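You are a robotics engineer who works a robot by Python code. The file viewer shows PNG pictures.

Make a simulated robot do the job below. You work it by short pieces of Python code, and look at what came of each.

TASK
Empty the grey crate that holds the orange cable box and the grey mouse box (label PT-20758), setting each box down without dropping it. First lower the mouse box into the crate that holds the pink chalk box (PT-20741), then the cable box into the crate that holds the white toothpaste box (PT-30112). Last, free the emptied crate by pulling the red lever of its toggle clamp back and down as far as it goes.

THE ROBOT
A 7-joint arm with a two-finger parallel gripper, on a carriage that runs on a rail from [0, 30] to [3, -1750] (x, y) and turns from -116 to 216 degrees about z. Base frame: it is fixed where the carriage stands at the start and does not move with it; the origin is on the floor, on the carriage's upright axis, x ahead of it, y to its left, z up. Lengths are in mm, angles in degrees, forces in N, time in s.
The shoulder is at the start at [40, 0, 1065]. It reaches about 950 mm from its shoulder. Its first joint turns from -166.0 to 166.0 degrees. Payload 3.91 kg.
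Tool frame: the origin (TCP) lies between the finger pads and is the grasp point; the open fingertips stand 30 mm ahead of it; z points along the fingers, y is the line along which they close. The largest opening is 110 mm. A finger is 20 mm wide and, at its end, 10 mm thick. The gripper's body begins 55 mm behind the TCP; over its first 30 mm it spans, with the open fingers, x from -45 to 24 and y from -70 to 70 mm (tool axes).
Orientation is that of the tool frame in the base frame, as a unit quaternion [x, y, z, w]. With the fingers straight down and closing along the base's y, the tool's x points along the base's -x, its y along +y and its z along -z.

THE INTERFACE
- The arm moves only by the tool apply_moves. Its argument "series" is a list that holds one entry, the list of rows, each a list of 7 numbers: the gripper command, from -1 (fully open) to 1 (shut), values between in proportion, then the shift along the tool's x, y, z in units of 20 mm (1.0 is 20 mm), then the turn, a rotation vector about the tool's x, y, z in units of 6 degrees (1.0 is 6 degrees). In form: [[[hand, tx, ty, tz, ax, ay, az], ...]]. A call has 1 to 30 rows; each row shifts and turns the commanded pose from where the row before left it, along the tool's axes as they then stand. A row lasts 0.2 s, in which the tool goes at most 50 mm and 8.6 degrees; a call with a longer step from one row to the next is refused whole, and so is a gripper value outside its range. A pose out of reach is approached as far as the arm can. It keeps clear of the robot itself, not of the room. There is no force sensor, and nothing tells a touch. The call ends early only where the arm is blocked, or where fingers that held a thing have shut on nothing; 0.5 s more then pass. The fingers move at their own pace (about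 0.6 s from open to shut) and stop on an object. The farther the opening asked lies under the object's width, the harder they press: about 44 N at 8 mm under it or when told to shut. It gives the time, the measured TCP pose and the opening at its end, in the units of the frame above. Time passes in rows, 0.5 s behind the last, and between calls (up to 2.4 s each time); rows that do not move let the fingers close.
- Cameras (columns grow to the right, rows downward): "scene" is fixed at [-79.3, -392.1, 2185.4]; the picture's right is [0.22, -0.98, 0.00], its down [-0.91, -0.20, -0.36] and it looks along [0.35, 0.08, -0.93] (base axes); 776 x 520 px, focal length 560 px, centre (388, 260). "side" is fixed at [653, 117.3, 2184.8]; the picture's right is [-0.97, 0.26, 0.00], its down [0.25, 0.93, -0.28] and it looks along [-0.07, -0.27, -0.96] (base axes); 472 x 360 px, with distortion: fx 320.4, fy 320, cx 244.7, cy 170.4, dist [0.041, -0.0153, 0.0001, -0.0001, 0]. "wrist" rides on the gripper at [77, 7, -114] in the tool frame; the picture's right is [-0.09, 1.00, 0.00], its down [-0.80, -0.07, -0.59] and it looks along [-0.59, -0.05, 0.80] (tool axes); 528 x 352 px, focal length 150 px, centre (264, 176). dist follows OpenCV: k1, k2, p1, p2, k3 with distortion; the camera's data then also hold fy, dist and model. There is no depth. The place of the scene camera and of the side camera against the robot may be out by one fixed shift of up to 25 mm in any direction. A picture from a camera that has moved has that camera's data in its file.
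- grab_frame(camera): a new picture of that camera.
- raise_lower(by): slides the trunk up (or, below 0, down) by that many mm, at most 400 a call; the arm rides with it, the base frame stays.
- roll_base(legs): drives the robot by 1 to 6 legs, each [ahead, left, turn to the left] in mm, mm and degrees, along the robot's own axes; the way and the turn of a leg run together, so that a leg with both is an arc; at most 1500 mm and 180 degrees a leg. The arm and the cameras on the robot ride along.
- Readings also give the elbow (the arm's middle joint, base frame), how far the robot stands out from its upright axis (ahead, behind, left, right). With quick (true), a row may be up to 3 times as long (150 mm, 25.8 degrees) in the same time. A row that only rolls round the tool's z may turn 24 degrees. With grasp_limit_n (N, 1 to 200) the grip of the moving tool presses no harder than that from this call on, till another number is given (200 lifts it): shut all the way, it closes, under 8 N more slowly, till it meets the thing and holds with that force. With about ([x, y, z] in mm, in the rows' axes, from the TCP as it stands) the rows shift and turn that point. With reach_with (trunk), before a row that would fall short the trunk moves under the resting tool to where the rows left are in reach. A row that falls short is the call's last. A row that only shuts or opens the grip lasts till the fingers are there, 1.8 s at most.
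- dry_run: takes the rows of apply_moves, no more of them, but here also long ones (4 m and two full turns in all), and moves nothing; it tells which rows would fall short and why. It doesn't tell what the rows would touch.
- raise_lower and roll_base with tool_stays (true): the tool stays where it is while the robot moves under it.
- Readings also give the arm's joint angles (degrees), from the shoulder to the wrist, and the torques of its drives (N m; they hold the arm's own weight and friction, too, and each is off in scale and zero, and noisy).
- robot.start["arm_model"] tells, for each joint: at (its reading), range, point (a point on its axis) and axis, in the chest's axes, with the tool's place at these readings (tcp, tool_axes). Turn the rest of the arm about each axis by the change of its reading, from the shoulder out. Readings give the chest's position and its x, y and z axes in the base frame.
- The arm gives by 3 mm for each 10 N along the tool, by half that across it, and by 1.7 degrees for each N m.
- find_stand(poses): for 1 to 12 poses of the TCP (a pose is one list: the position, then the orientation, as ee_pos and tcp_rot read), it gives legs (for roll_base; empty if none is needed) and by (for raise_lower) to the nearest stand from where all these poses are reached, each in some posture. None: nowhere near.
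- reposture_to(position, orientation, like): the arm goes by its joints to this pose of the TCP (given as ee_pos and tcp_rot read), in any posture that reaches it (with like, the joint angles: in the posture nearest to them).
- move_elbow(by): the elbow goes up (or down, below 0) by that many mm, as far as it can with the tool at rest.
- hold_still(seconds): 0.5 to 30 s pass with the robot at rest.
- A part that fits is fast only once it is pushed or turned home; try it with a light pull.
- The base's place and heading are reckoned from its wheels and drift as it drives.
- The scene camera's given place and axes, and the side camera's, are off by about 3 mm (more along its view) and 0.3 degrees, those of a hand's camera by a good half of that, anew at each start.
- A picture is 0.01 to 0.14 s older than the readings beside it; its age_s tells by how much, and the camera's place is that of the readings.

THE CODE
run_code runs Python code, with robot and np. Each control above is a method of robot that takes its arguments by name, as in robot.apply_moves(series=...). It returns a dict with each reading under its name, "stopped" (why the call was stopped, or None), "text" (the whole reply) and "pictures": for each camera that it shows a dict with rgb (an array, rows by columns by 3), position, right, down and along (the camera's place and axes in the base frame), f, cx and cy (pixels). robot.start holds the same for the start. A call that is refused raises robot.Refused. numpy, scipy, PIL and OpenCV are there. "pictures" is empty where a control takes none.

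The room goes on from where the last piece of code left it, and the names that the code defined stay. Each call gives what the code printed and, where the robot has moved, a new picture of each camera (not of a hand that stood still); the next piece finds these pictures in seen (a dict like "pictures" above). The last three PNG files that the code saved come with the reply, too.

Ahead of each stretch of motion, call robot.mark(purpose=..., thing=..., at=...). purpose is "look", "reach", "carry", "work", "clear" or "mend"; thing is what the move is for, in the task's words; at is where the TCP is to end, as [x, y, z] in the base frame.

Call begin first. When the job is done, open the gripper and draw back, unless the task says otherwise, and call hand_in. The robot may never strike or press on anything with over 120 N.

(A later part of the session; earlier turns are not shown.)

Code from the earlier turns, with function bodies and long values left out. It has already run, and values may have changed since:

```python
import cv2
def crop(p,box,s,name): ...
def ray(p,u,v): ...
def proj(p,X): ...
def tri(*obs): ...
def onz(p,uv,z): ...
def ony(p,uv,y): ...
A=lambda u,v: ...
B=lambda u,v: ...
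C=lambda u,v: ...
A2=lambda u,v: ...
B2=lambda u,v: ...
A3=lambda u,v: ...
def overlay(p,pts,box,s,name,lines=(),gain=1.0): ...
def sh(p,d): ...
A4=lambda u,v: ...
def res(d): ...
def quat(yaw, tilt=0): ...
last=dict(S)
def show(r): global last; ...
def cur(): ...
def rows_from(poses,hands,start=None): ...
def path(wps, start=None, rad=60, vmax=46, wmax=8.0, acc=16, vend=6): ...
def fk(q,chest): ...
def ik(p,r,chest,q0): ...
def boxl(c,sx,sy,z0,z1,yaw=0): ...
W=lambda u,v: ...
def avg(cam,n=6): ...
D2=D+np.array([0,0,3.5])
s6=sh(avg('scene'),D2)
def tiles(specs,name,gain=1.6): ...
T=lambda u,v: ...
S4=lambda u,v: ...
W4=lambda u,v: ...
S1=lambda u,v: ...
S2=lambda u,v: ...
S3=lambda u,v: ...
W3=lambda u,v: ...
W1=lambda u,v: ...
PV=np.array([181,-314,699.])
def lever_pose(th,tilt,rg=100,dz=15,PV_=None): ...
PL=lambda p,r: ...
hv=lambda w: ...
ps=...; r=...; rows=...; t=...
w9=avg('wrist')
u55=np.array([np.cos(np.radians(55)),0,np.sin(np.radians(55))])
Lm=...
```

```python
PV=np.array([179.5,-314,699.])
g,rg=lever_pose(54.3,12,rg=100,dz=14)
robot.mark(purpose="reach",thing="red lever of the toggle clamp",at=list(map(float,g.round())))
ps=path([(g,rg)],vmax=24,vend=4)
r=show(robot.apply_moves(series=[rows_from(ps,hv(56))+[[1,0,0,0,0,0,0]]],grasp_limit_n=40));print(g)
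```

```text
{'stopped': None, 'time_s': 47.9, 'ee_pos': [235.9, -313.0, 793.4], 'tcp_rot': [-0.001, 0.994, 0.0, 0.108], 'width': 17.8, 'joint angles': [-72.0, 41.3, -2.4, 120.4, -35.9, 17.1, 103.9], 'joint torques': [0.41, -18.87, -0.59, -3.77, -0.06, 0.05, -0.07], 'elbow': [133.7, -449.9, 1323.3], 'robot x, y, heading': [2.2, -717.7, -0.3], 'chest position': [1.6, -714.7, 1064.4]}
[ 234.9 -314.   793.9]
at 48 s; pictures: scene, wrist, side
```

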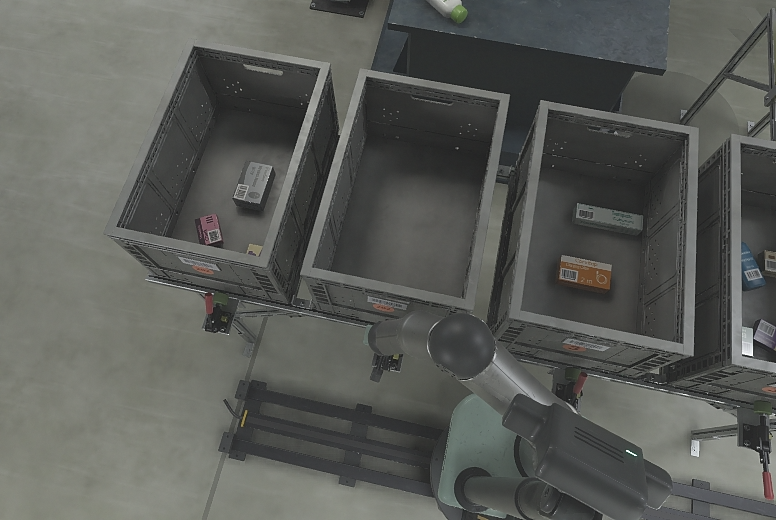

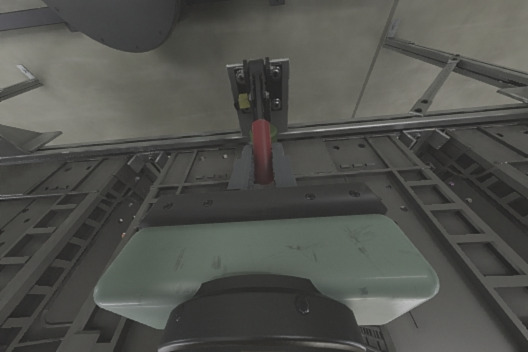

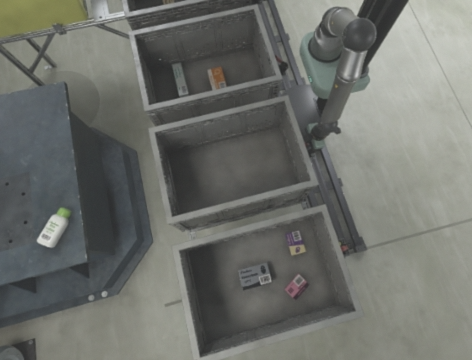

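```python
w10=avg('wrist')
def lmodel(th):
    u=np.array([np.cos(np.radians(th)),0,np.sin(np.radians(th))])
    return [[PV,PV+119.5*u],[PV+[0,-16,0],PV+[0,16,0]],[PV+58*u+[0,-10,0],PV+58*u+[0,10,0]],[PV+119.5*u+[0,-10,0],PV+119.5*u+[0,10,0]],[(290,-275,660),(182,-275,660),(182,-353,660),(290,-353,660)]]
tiles([(w10,(215,45,305,200),8),(w10,(215,45,305,200),8,lmodel(54.3))],'a.png',2.0)
for te in(12,20,30,40):
    chk=[lever_pose(th,12+(te-12)*min(1,(th-54.3)/60),dz=14) for th in np.linspace(54.3,180,20)[1:]]
    print(te,robot.dry_run(series=[rows_from(chk,1)])['text'])
```

```text
12 every row is in reach
20 every row is in reach
30 every row is in reach
40 every row is in reach
at 48 s; pictures: scene, wrist, side, a.png
```

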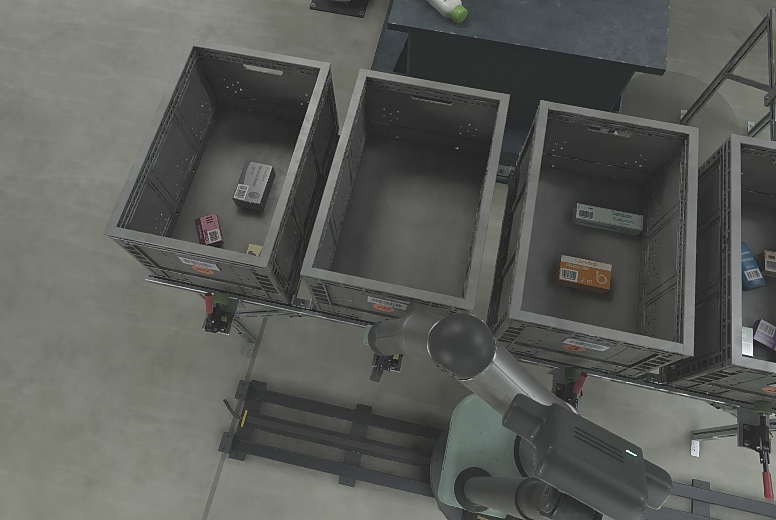

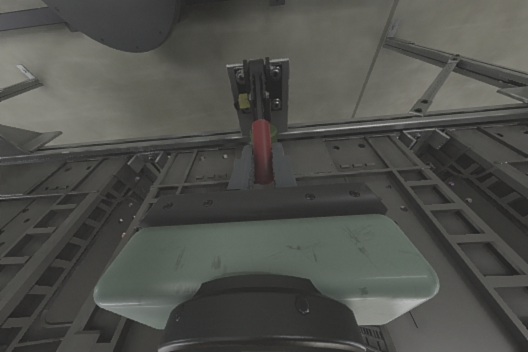

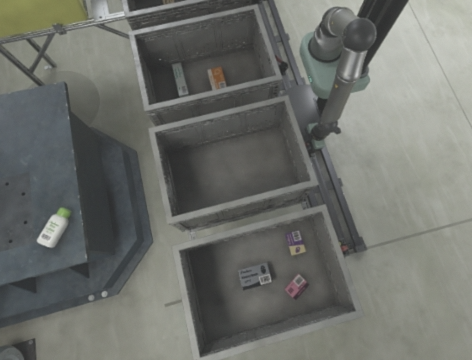

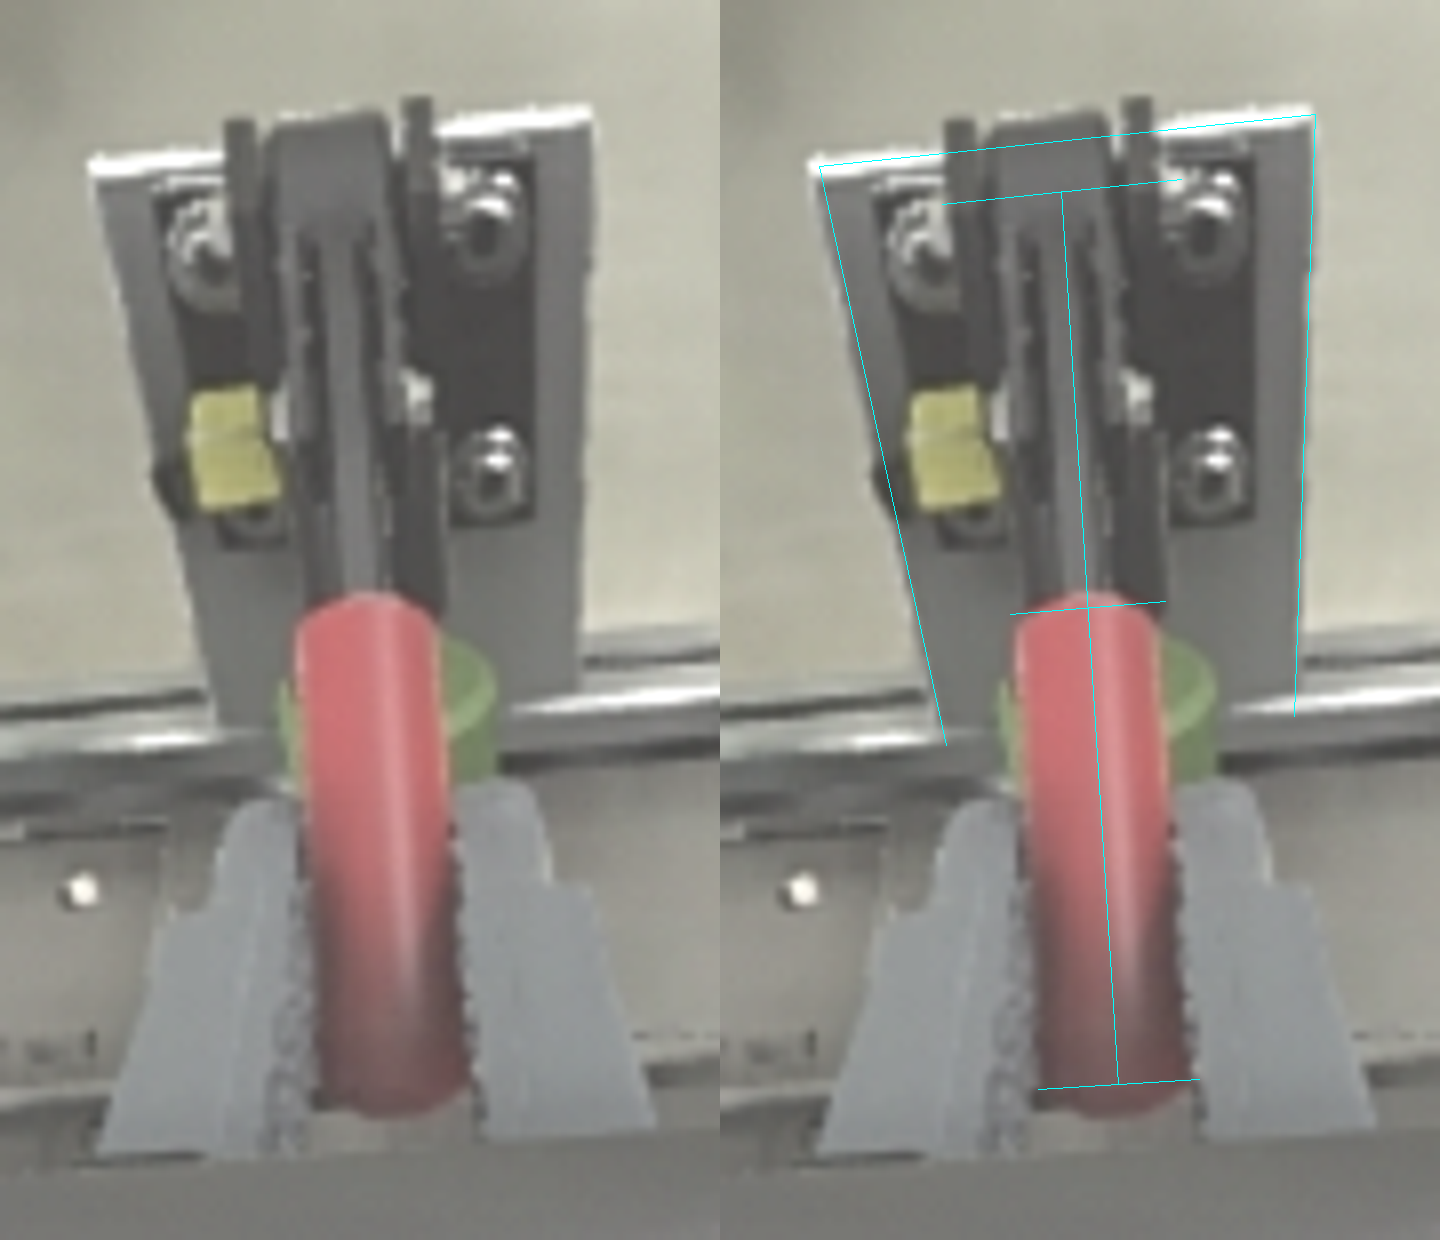

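```python
PV=np.array([179.5,-313.5,699.])
tilt_of=lambda th:12+10*np.tanh((th-54.3)/12)
robot.mark(purpose="work",thing="red lever of the toggle clamp",at=list(map(float,lever_pose(173,22,dz=14)[0].round())))
ths=[56.5,60,64.5,70,76,83,90,97,104,111,118,124,128]
ps=[lever_pose(th,tilt_of(th),dz=14) for th in ths]
r=show(robot.apply_moves(series=[rows_from(ps,1)]));print(ps[-1][0],ps[-1][1].as_quat().round(3).tolist())
w11=avg('wrist',3)
tiles([(w11,(215,45,315,220),7),(w11,(215,45,315,220),7,lmodel(128))],'a.png',2.0)
```

```text
{'stopped': None, 'time_s': 51.3, 'ee_pos': [118.8, -313.7, 795.0], 'tcp_rot': [0.001, 0.978, 0.002, 0.207], 'width': 18.5, 'joint angles': [-103.6, 42.7, -13.9, 125.0, -46.7, 20.2, 138.0], 'joint torques': [-3.26, -16.29, 4.06, -0.71, 0.98, -1.46, -0.1], 'elbow': [-12.3, -435.6, 1321.1], 'robot x, y, heading': [2.2, -717.6, -0.3], 'chest position': [1.2, -713.4, 1064.1]}
[ 112.7 -313.5  790.8] [0.0, 0.982, 0.0, 0.191]
at 51 s; pictures: scene, wrist, side, a.png
```

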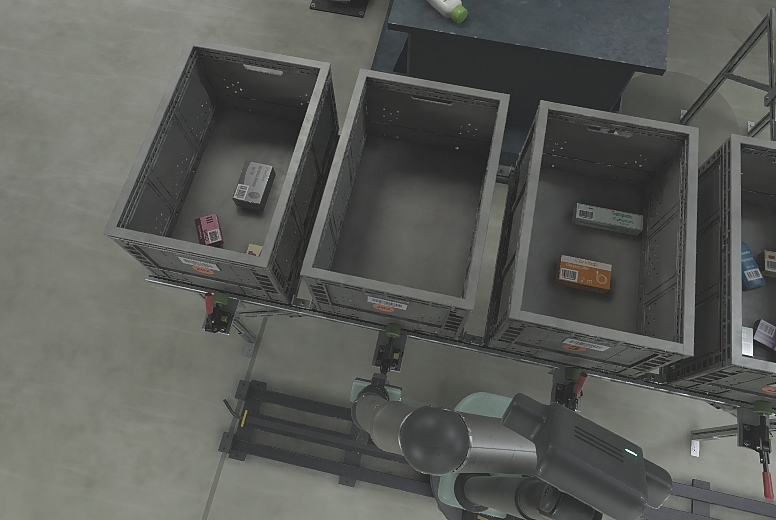

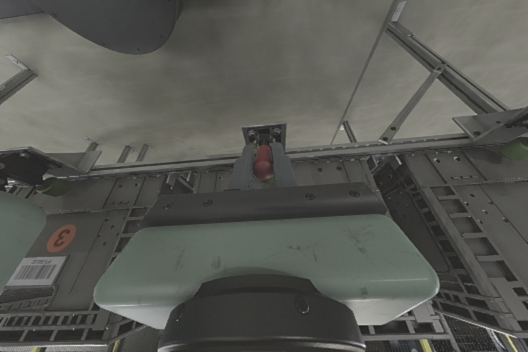

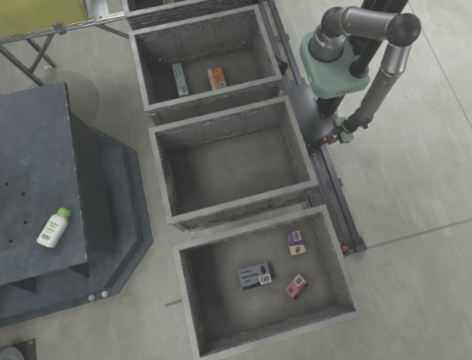

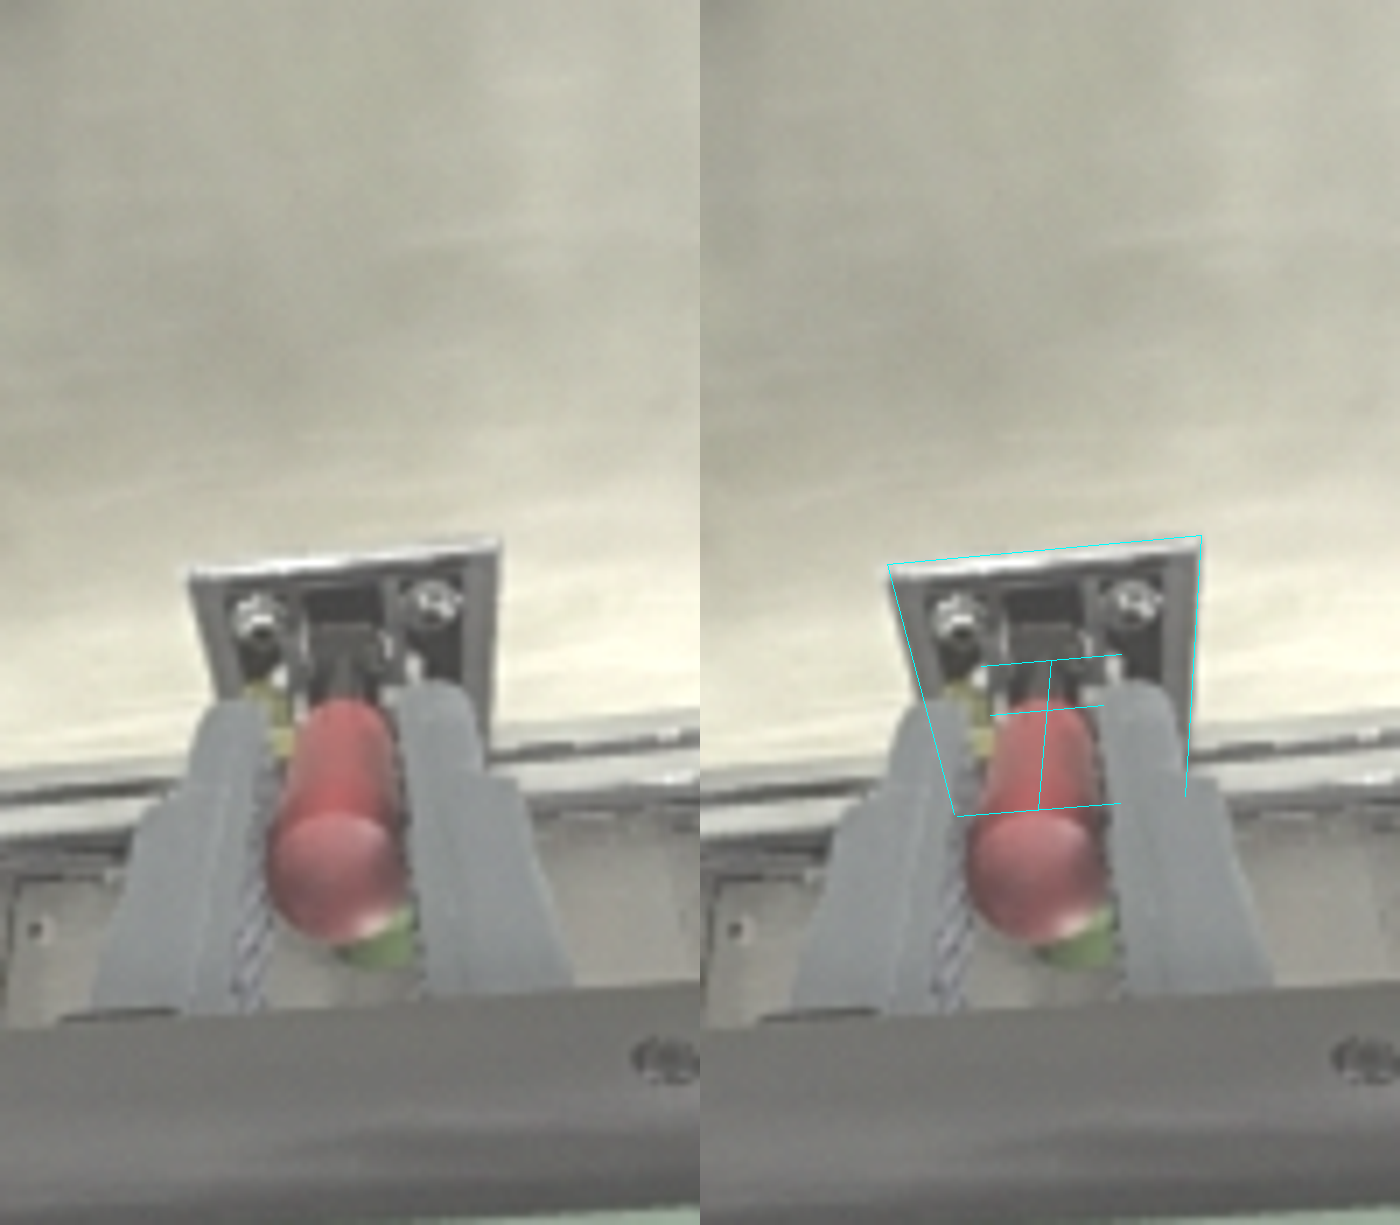

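```python
cmd=ps[-1];q11=np.array(last['joint angles']);chest=np.array(last['chest position'])
def lev_pt(th,r):return PV+r*np.array([np.cos(np.radians(th)),0,np.sin(np.radians(th))])
for th in(122,123,124,125):print(th,(proj(w11,lev_pt(th,119.5))[0]-[215,45])*7)
p,rr=cur();print('G in tool',rr.inv().apply(lev_pt(123.5,100)-p))
mast=np.array([-66,-552.])
def mast_d(pts):
    a,b=pts[1][:2],pts[3][:2];t=np.clip((mast-a)@(b-a)/((b-a)@(b-a)),0,1);return np.linalg.norm(a+t*(b-a)-mast)
q=np.array([-72.0,41.3,-2.4,120.4,-35.9,17.1,103.9])
for pp,r_ in ps:q,e=ik(pp,r_,chest,q)
print('replay',q,fk(q,chest)[2][3],'now',mast_d(fk(q11,chest)[2]))
for te in(22,12,6,0):
    q=q11.copy();ds=[]
    for th in np.linspace(128,176,9)[1:]:
        q,e=ik(*lever_pose(th,22+(te-22)*min(1,(th-128)/36),dz=14),chest,q);ds.append(mast_d(fk(q,chest)[2]))
    print(te,q,np.array(ds))
```

```text
122 [347.4 902.8]
123 [346.  888.2]
124 [344.6 873.2]
125 [343.1 857.9]
G in tool [ 0.1  0.2 13.8]
replay [-105.8   43.2  -17.   125.1  -36.8   17.5  128.7] [ -26.2 -434.7 1316.3] now 72.0029061882948
22 [-109.5   54.3  -14.6  120.9  -45.4   13.8  145.3] [74.2 70.3 66.7 63.2 60.1 57.2 54.7 52.6]
12 [-96.9  51.4  -6.5 122.  -43.3  10.1 135.7] [80.6 83.  85.7 88.5 91.7 95.2 92.  89.2]
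6 [-87.5  50.6   0.3 122.2 -41.8   9.3 129.1] [ 84.5  91.   97.8 104.9 112.3 120.  116.7 114. ]
0 [-77.2  50.8   8.  122.  -40.2   9.7 122.1] [ 88.5  99.1 110.1 121.3 132.4 143.3 140.5 138. ]
at 51 s; pictures: none, as the robot has not moved
```

```python
ths=[131,136,142,148,154,160,165,169,172,174.5,176.5]
ps=[lever_pose(th,22-18*min(1,(th-128)/37),dz=14) for th in ths]
robot.mark(purpose="work",thing="red lever of the toggle clamp",at=list(map(float,ps[-1][0].round())))
rows=rows_from(ps,1,start=cmd)
t=robot.dry_run(series=[rows])['text'];print(t)
if 'every row' in t:
    r=show(robot.apply_moves(series=[rows]));cmd=ps[-1];print(cmd[0],cmd[1].as_quat().round(3).tolist())
    p,rr=cur();G=p+rr.apply([0,0,14])-PV;thm=np.degrees(np.arctan2(G[2],G[0]));print('angle',thm,np.hypot(G[0],G[2]))
    w12=avg('wrist',3)
    tiles([(w12,(215,80,315,220),7),(w12,(215,80,315,220),7,lmodel(thm))],'a.png',2.0)
```

```text
every row is in reach
{'stopped': None, 'time_s': 53.8, 'ee_pos': [79.3, -313.8, 727.4], 'tcp_rot': [-0.002, 0.999, 0.001, 0.04], 'width': 18.0, 'joint angles': [-85.5, 49.6, 2.2, 122.4, -39.4, 9.7, 125.3], 'joint torques': [0.84, -12.17, -0.11, -0.97, 0.21, -0.13, 0.02], 'elbow': [63.7, -401.2, 1283.1], 'robot x, y, heading': [2.2, -717.7, -0.4], 'chest position': [2.3, -714.6, 1065.4]}
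[  78.7 -313.5  719.1] [0.0, 0.999, 0.0, 0.035]
angle 171.70536242439672 100.12814597528592
at 54 s; pictures: scene, wrist, side, a.png
```

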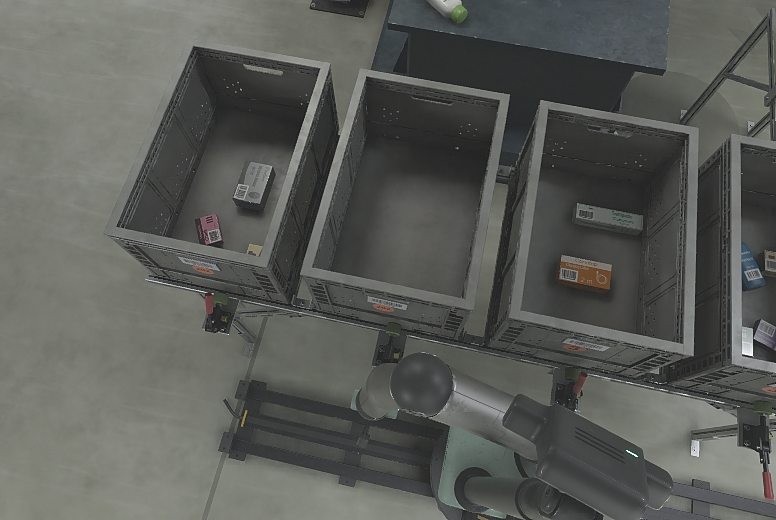

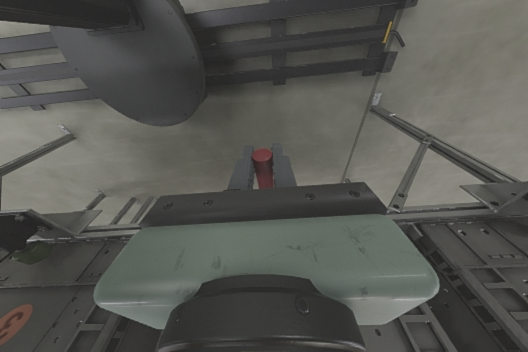

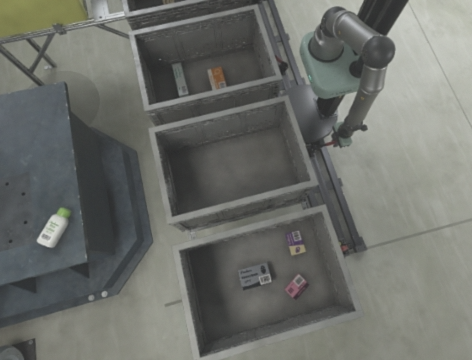

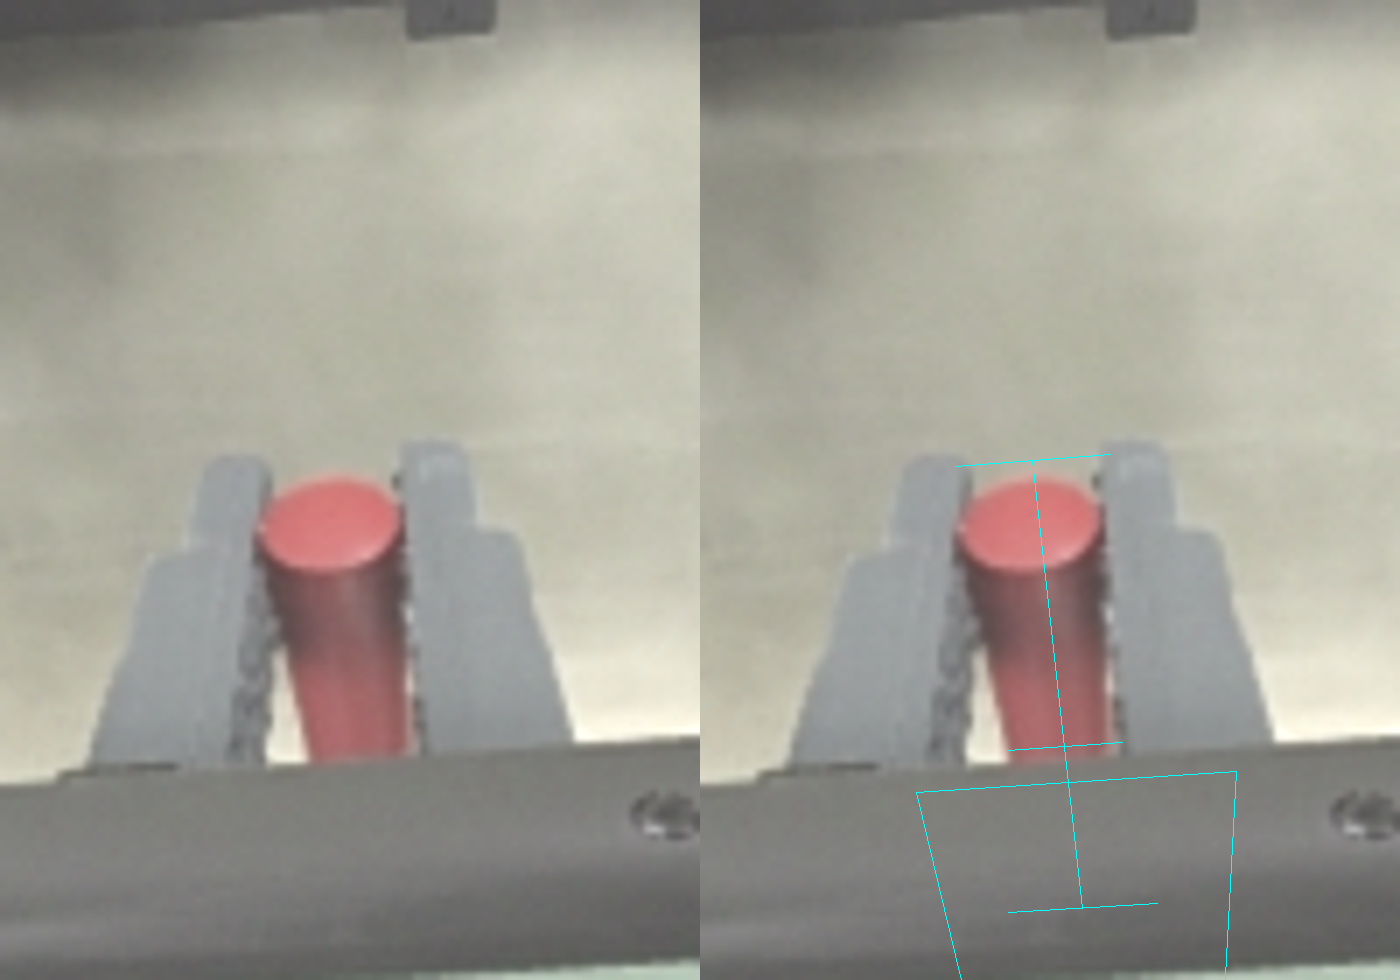

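```python
obs=[(w9,(220+44.3,50+101.8),14.0),(w10,(215+392/8,45+1085/8),158/8),(w11,(215+336/7,45+877/7),138/7),(w12,(215+329/7,80+525/7),141/7)]
print('depths',[(lev_pt(th,119.5)-o[0]['position'])@o[0]['along'] for o,th in zip(obs,(54.3,54.3,123.8,171.7))])
for o,uv,wd in obs:
    c,d=ray(o,*uv)
    for Dm in(17,18,19):
        X=c+d*(Dm*o['f']/wd)/(d@o['along']);v=X-PV
        print(Dm,X,round(np.degrees(np.arctan2(v[2],v[0])),1),round(np.hypot(v[0],v[2]),1))
    print()
s12=sh(avg('scene',4),D2);d12=sh(avg('side',6),D2)
tiles([(d12,(305,115,365,165),13),(d12,(305,115,365,165),13,[[PV,lev_pt(t,119.5)] for t in(160,171.5)])],'a.png',1.6)
tiles([(s12,(355,315,425,385),10),(s12,(725,395,776,465),10)],'b.png',1.8)
```

```text
depths [np.float64(197.89107019390195), np.float64(148.48377460068835), np.float64(132.17036741356412), np.float64(134.78221849526182)]
17 [ 239.6 -313.3  808.4] 61.2 124.8
18 [ 246.5 -313.7  799.9] 56.4 121.1
19 [ 253.3 -314.1  791.5] 51.4 118.3

17 [ 234.5 -313.9  808.3] 63.3 122.3
18 [ 240.3 -314.2  803.4] 59.8 120.8
19 [ 246.2 -314.6  798.6] 56.2 119.8

17 [ 110.8 -314.5  799.7] 124.3 121.9
18 [ 117.3 -314.9  795.7] 122.8 115.0
19 [ 123.7 -315.3  791.6] 121.1 108.1

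17 [  63.1 -314.2  728.4] 165.8 120.1
18 [  67.2 -314.6  722.1] 168.4 114.7
19 [  71.3 -314.9  715.8] 171.2 109.5
at 54 s; pictures: a.png, b.png
```

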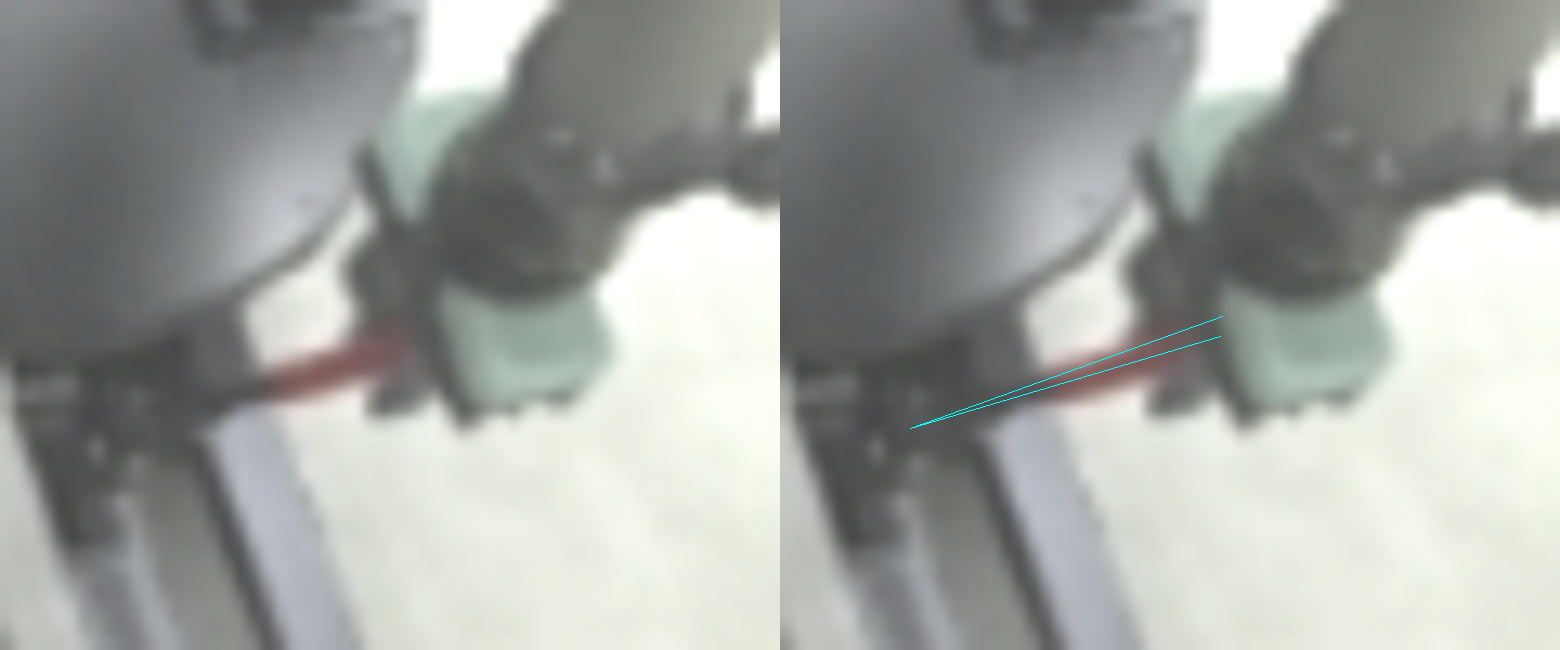

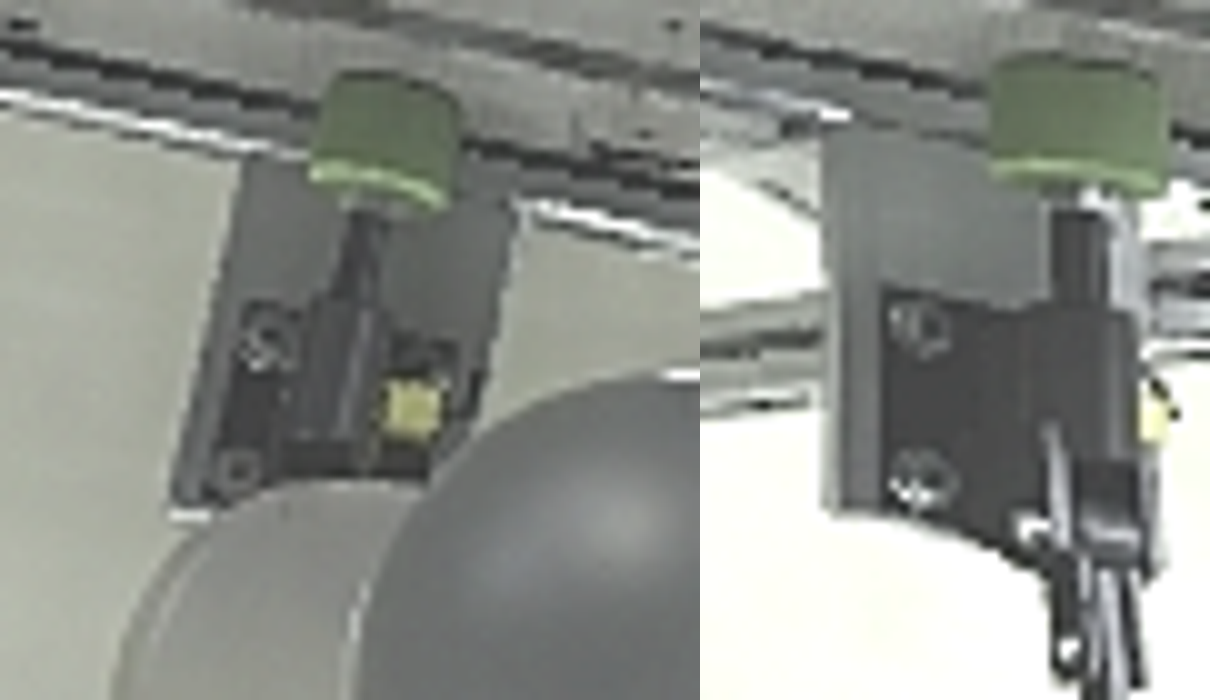

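```python
ps=[lever_pose(th,4,dz=14) for th in(178,179.5)]
robot.mark(purpose="work",thing="red lever of the toggle clamp",at=list(map(float,ps[-1][0].round())))
q_b=last['joint angles'];c_b=np.array(last['chest position'])
r=show(robot.apply_moves(series=[rows_from(ps,1,start=cmd)]));cmd=ps[-1];print(cmd[0])
print(fk(q_b,c_b)[0],fk(r['joint angles'],np.array(r['chest position']))[0])
w13=avg('wrist',3)
tiles([(w12,(215,120,315,220),7),(w13,(215,120,315,220),7)],'a.png',2.0)
tiles([(w12,(0,160,130,280),6),(w13,(0,160,130,280),6)],'b.png',2.0)
g=lambda p,b:cv2.cvtColor(p['rgb'],cv2.COLOR_RGB2GRAY)[b[1]:b[3],b[0]:b[2]].astype(np.float32)
for b in[(10,195,110,265),(440,170,524,240),(245,140,282,185)]:
    M=np.eye(2,3,dtype=np.float32);cc,M=cv2.findTransformECC(g(w12,b),g(w13,b),M,cv2.MOTION_TRANSLATION);print(b,M[:,2].round(2).tolist())
```

```text
{'stopped': None, 'time_s': 54.4, 'ee_pos': [79.4, -313.8, 727.4], 'tcp_rot': [-0.001, 0.999, 0.0, 0.038], 'width': 17.9, 'joint angles': [-85.1, 49.7, 2.5, 122.2, -39.2, 9.9, 124.9], 'joint torques': [0.11, -7.33, -0.3, -1.41, 0.09, -1.42, 0.1], 'elbow': [71.3, -402.1, 1281.7], 'robot x, y, heading': [2.2, -717.7, -0.3], 'chest position': [1.0, -714.9, 1065.2]}
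[  78.5 -313.5  713.8]
[  76.  -312.6  727.5] [  75.2 -312.2  726.9]
(10, 195, 110, 265) [0.07000000029802322, 0.23000000417232513]
(440, 170, 524, 240) [0.38999998569488525, 0.4300000071525574]
(245, 140, 282, 185) [-0.03999999910593033, 0.14000000059604645]
at 54 s; pictures: scene, wrist, side, a.png, b.png
```

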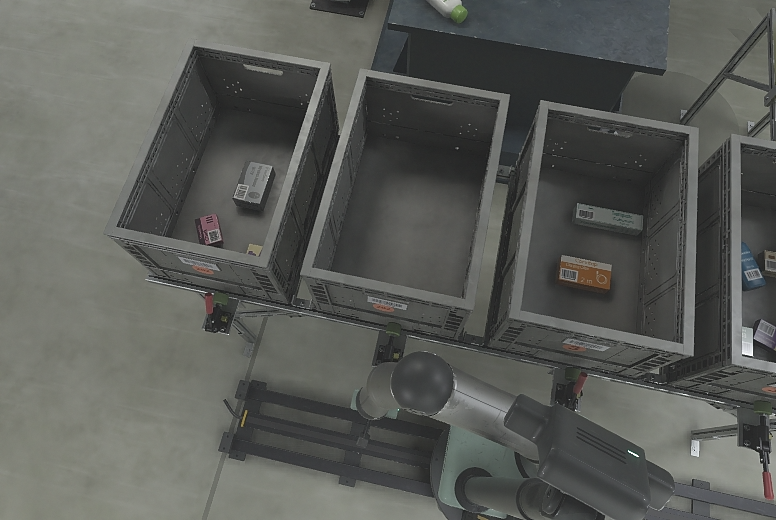

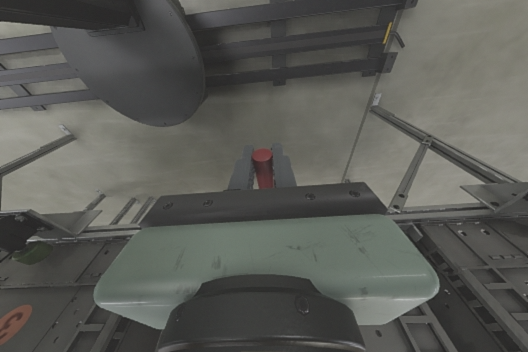

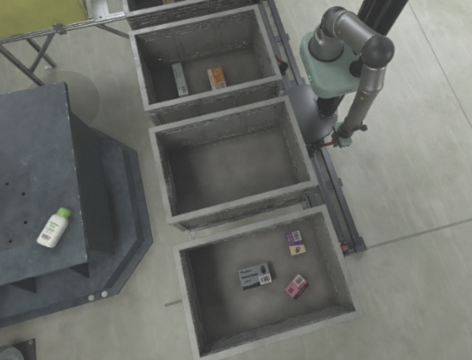

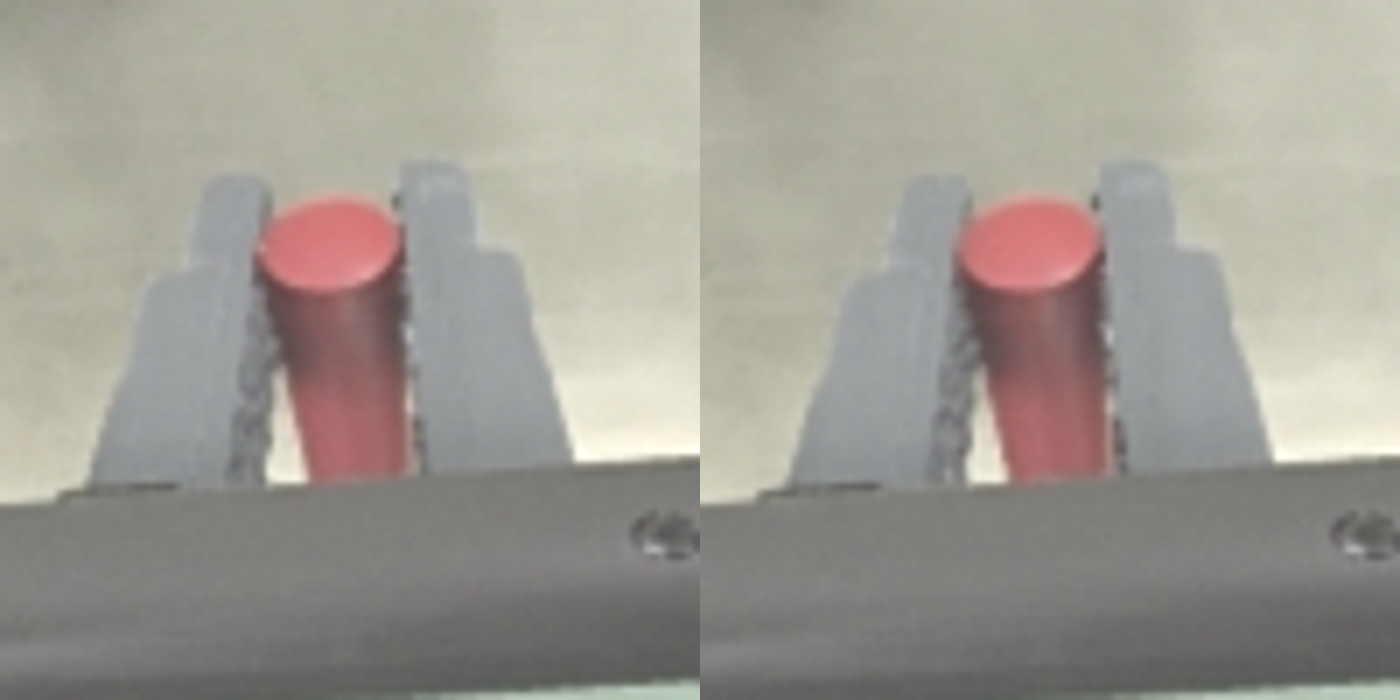

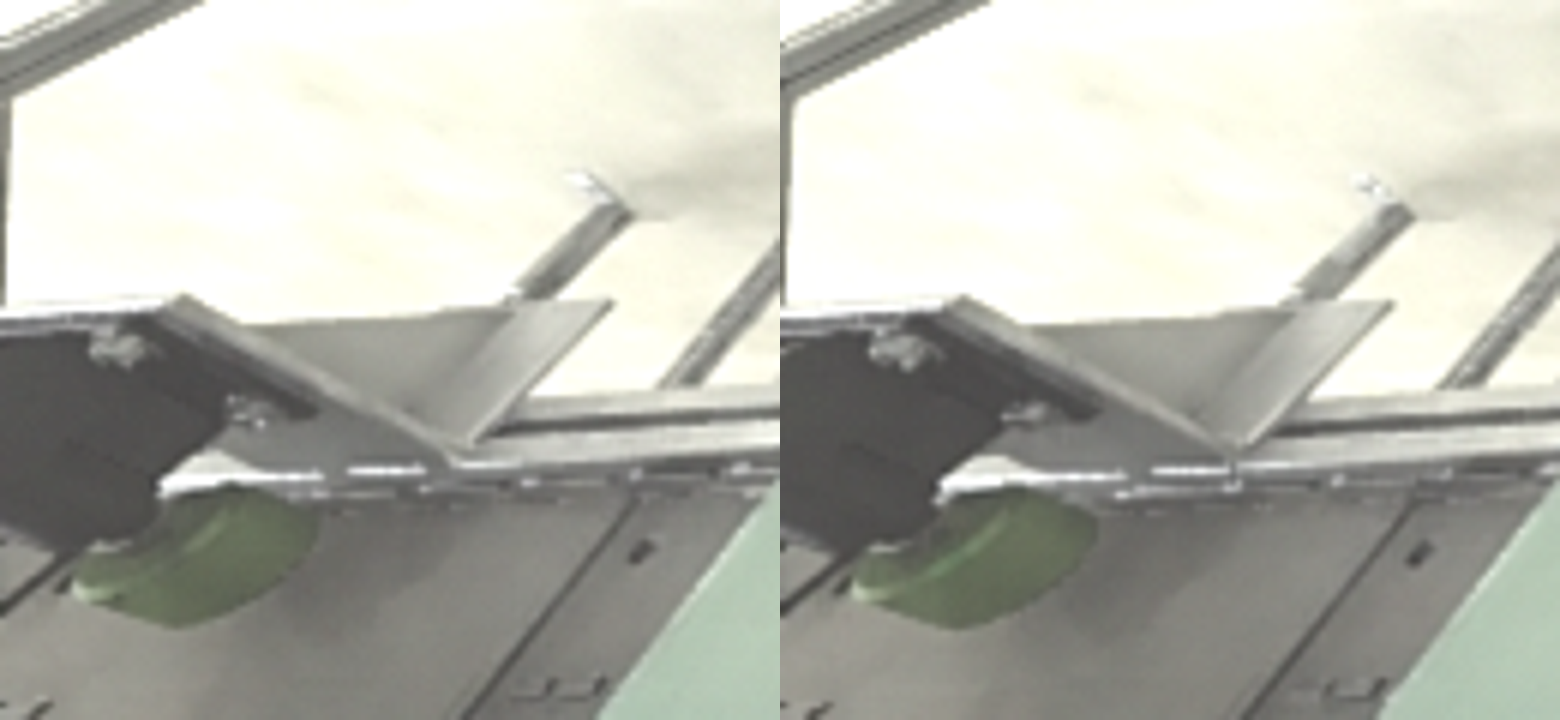

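```python
robot.mark(purpose="clear",thing="red lever of the toggle clamp",at=[95,-314,900])
e=(cmd[0]+np.array([0.5,0,11.5]),cmd[1])
up=path([([95,-314,900],quat(0,0))],start=e,vmax=40)
rows=rows_from([e,e]+up,[1,hv(60)]+[-1]*len(up),start=cmd)
t=robot.dry_run(series=[rows])['text'];print(t)
if 'every row' in t:
    r=show(robot.apply_moves(series=[rows]))
    w14=avg('wrist',3);s14=sh(avg('scene',4),D2);d14=sh(avg('side',4),D2)
    tiles([(w14,(215,50,315,200),7),(w14,(215,50,315,200),7,lmodel(169))],'a.png',2.0)
    tiles([(s6,(290,50,530,420),3),(s14,(290,50,530,420),3)],'b.png',1.5)
    tiles([(d14,(125,0,385,360),4)],'c.png',1.3)
    for b in[(480,80,515,115),(350,62,385,95),(440,285,480,312),(195,210,225,248),(570,198,645,238)]:
        M=np.eye(2,3,dtype=np.float32);cc,M=cv2.findTransformECC(g(s6,b),g(s14,b),M,cv2.MOTION_TRANSLATION);print(b,round(cc,2),M[:,2].astype(float).round(2).tolist())
```

```text
every row is in reach
{'stopped': None, 'time_s': 57.0, 'ee_pos': [97.6, -314.9, 900.6], 'tcp_rot': [-0.001, 1.0, 0.0, -0.003], 'width': 110.0, 'joint angles': [-57.2, 26.7, 29.1, 125.8, -23.3, 32.6, 103.0], 'joint torques': [-0.2, -14.14, 1.21, -4.79, 0.0, 0.01, 0.0], 'elbow': [137.5, -536.3, 1388.4], 'robot x, y, heading': [2.2, -717.7, -0.3], 'chest position': [1.7, -713.1, 1064.9]}
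(480, 80, 515, 115) 1.0 [-0.07, 0.01]
(350, 62, 385, 95) 1.0 [0.02, -0.03]
(440, 285, 480, 312) 0.87 [0.16, -0.39]
(195, 210, 225, 248) 1.0 [-0.01, -0.01]
(570, 198, 645, 238) 1.0 [0.01, -0.01]
at 57 s; pictures: scene, wrist, side, a.png, b.png, c.png
```

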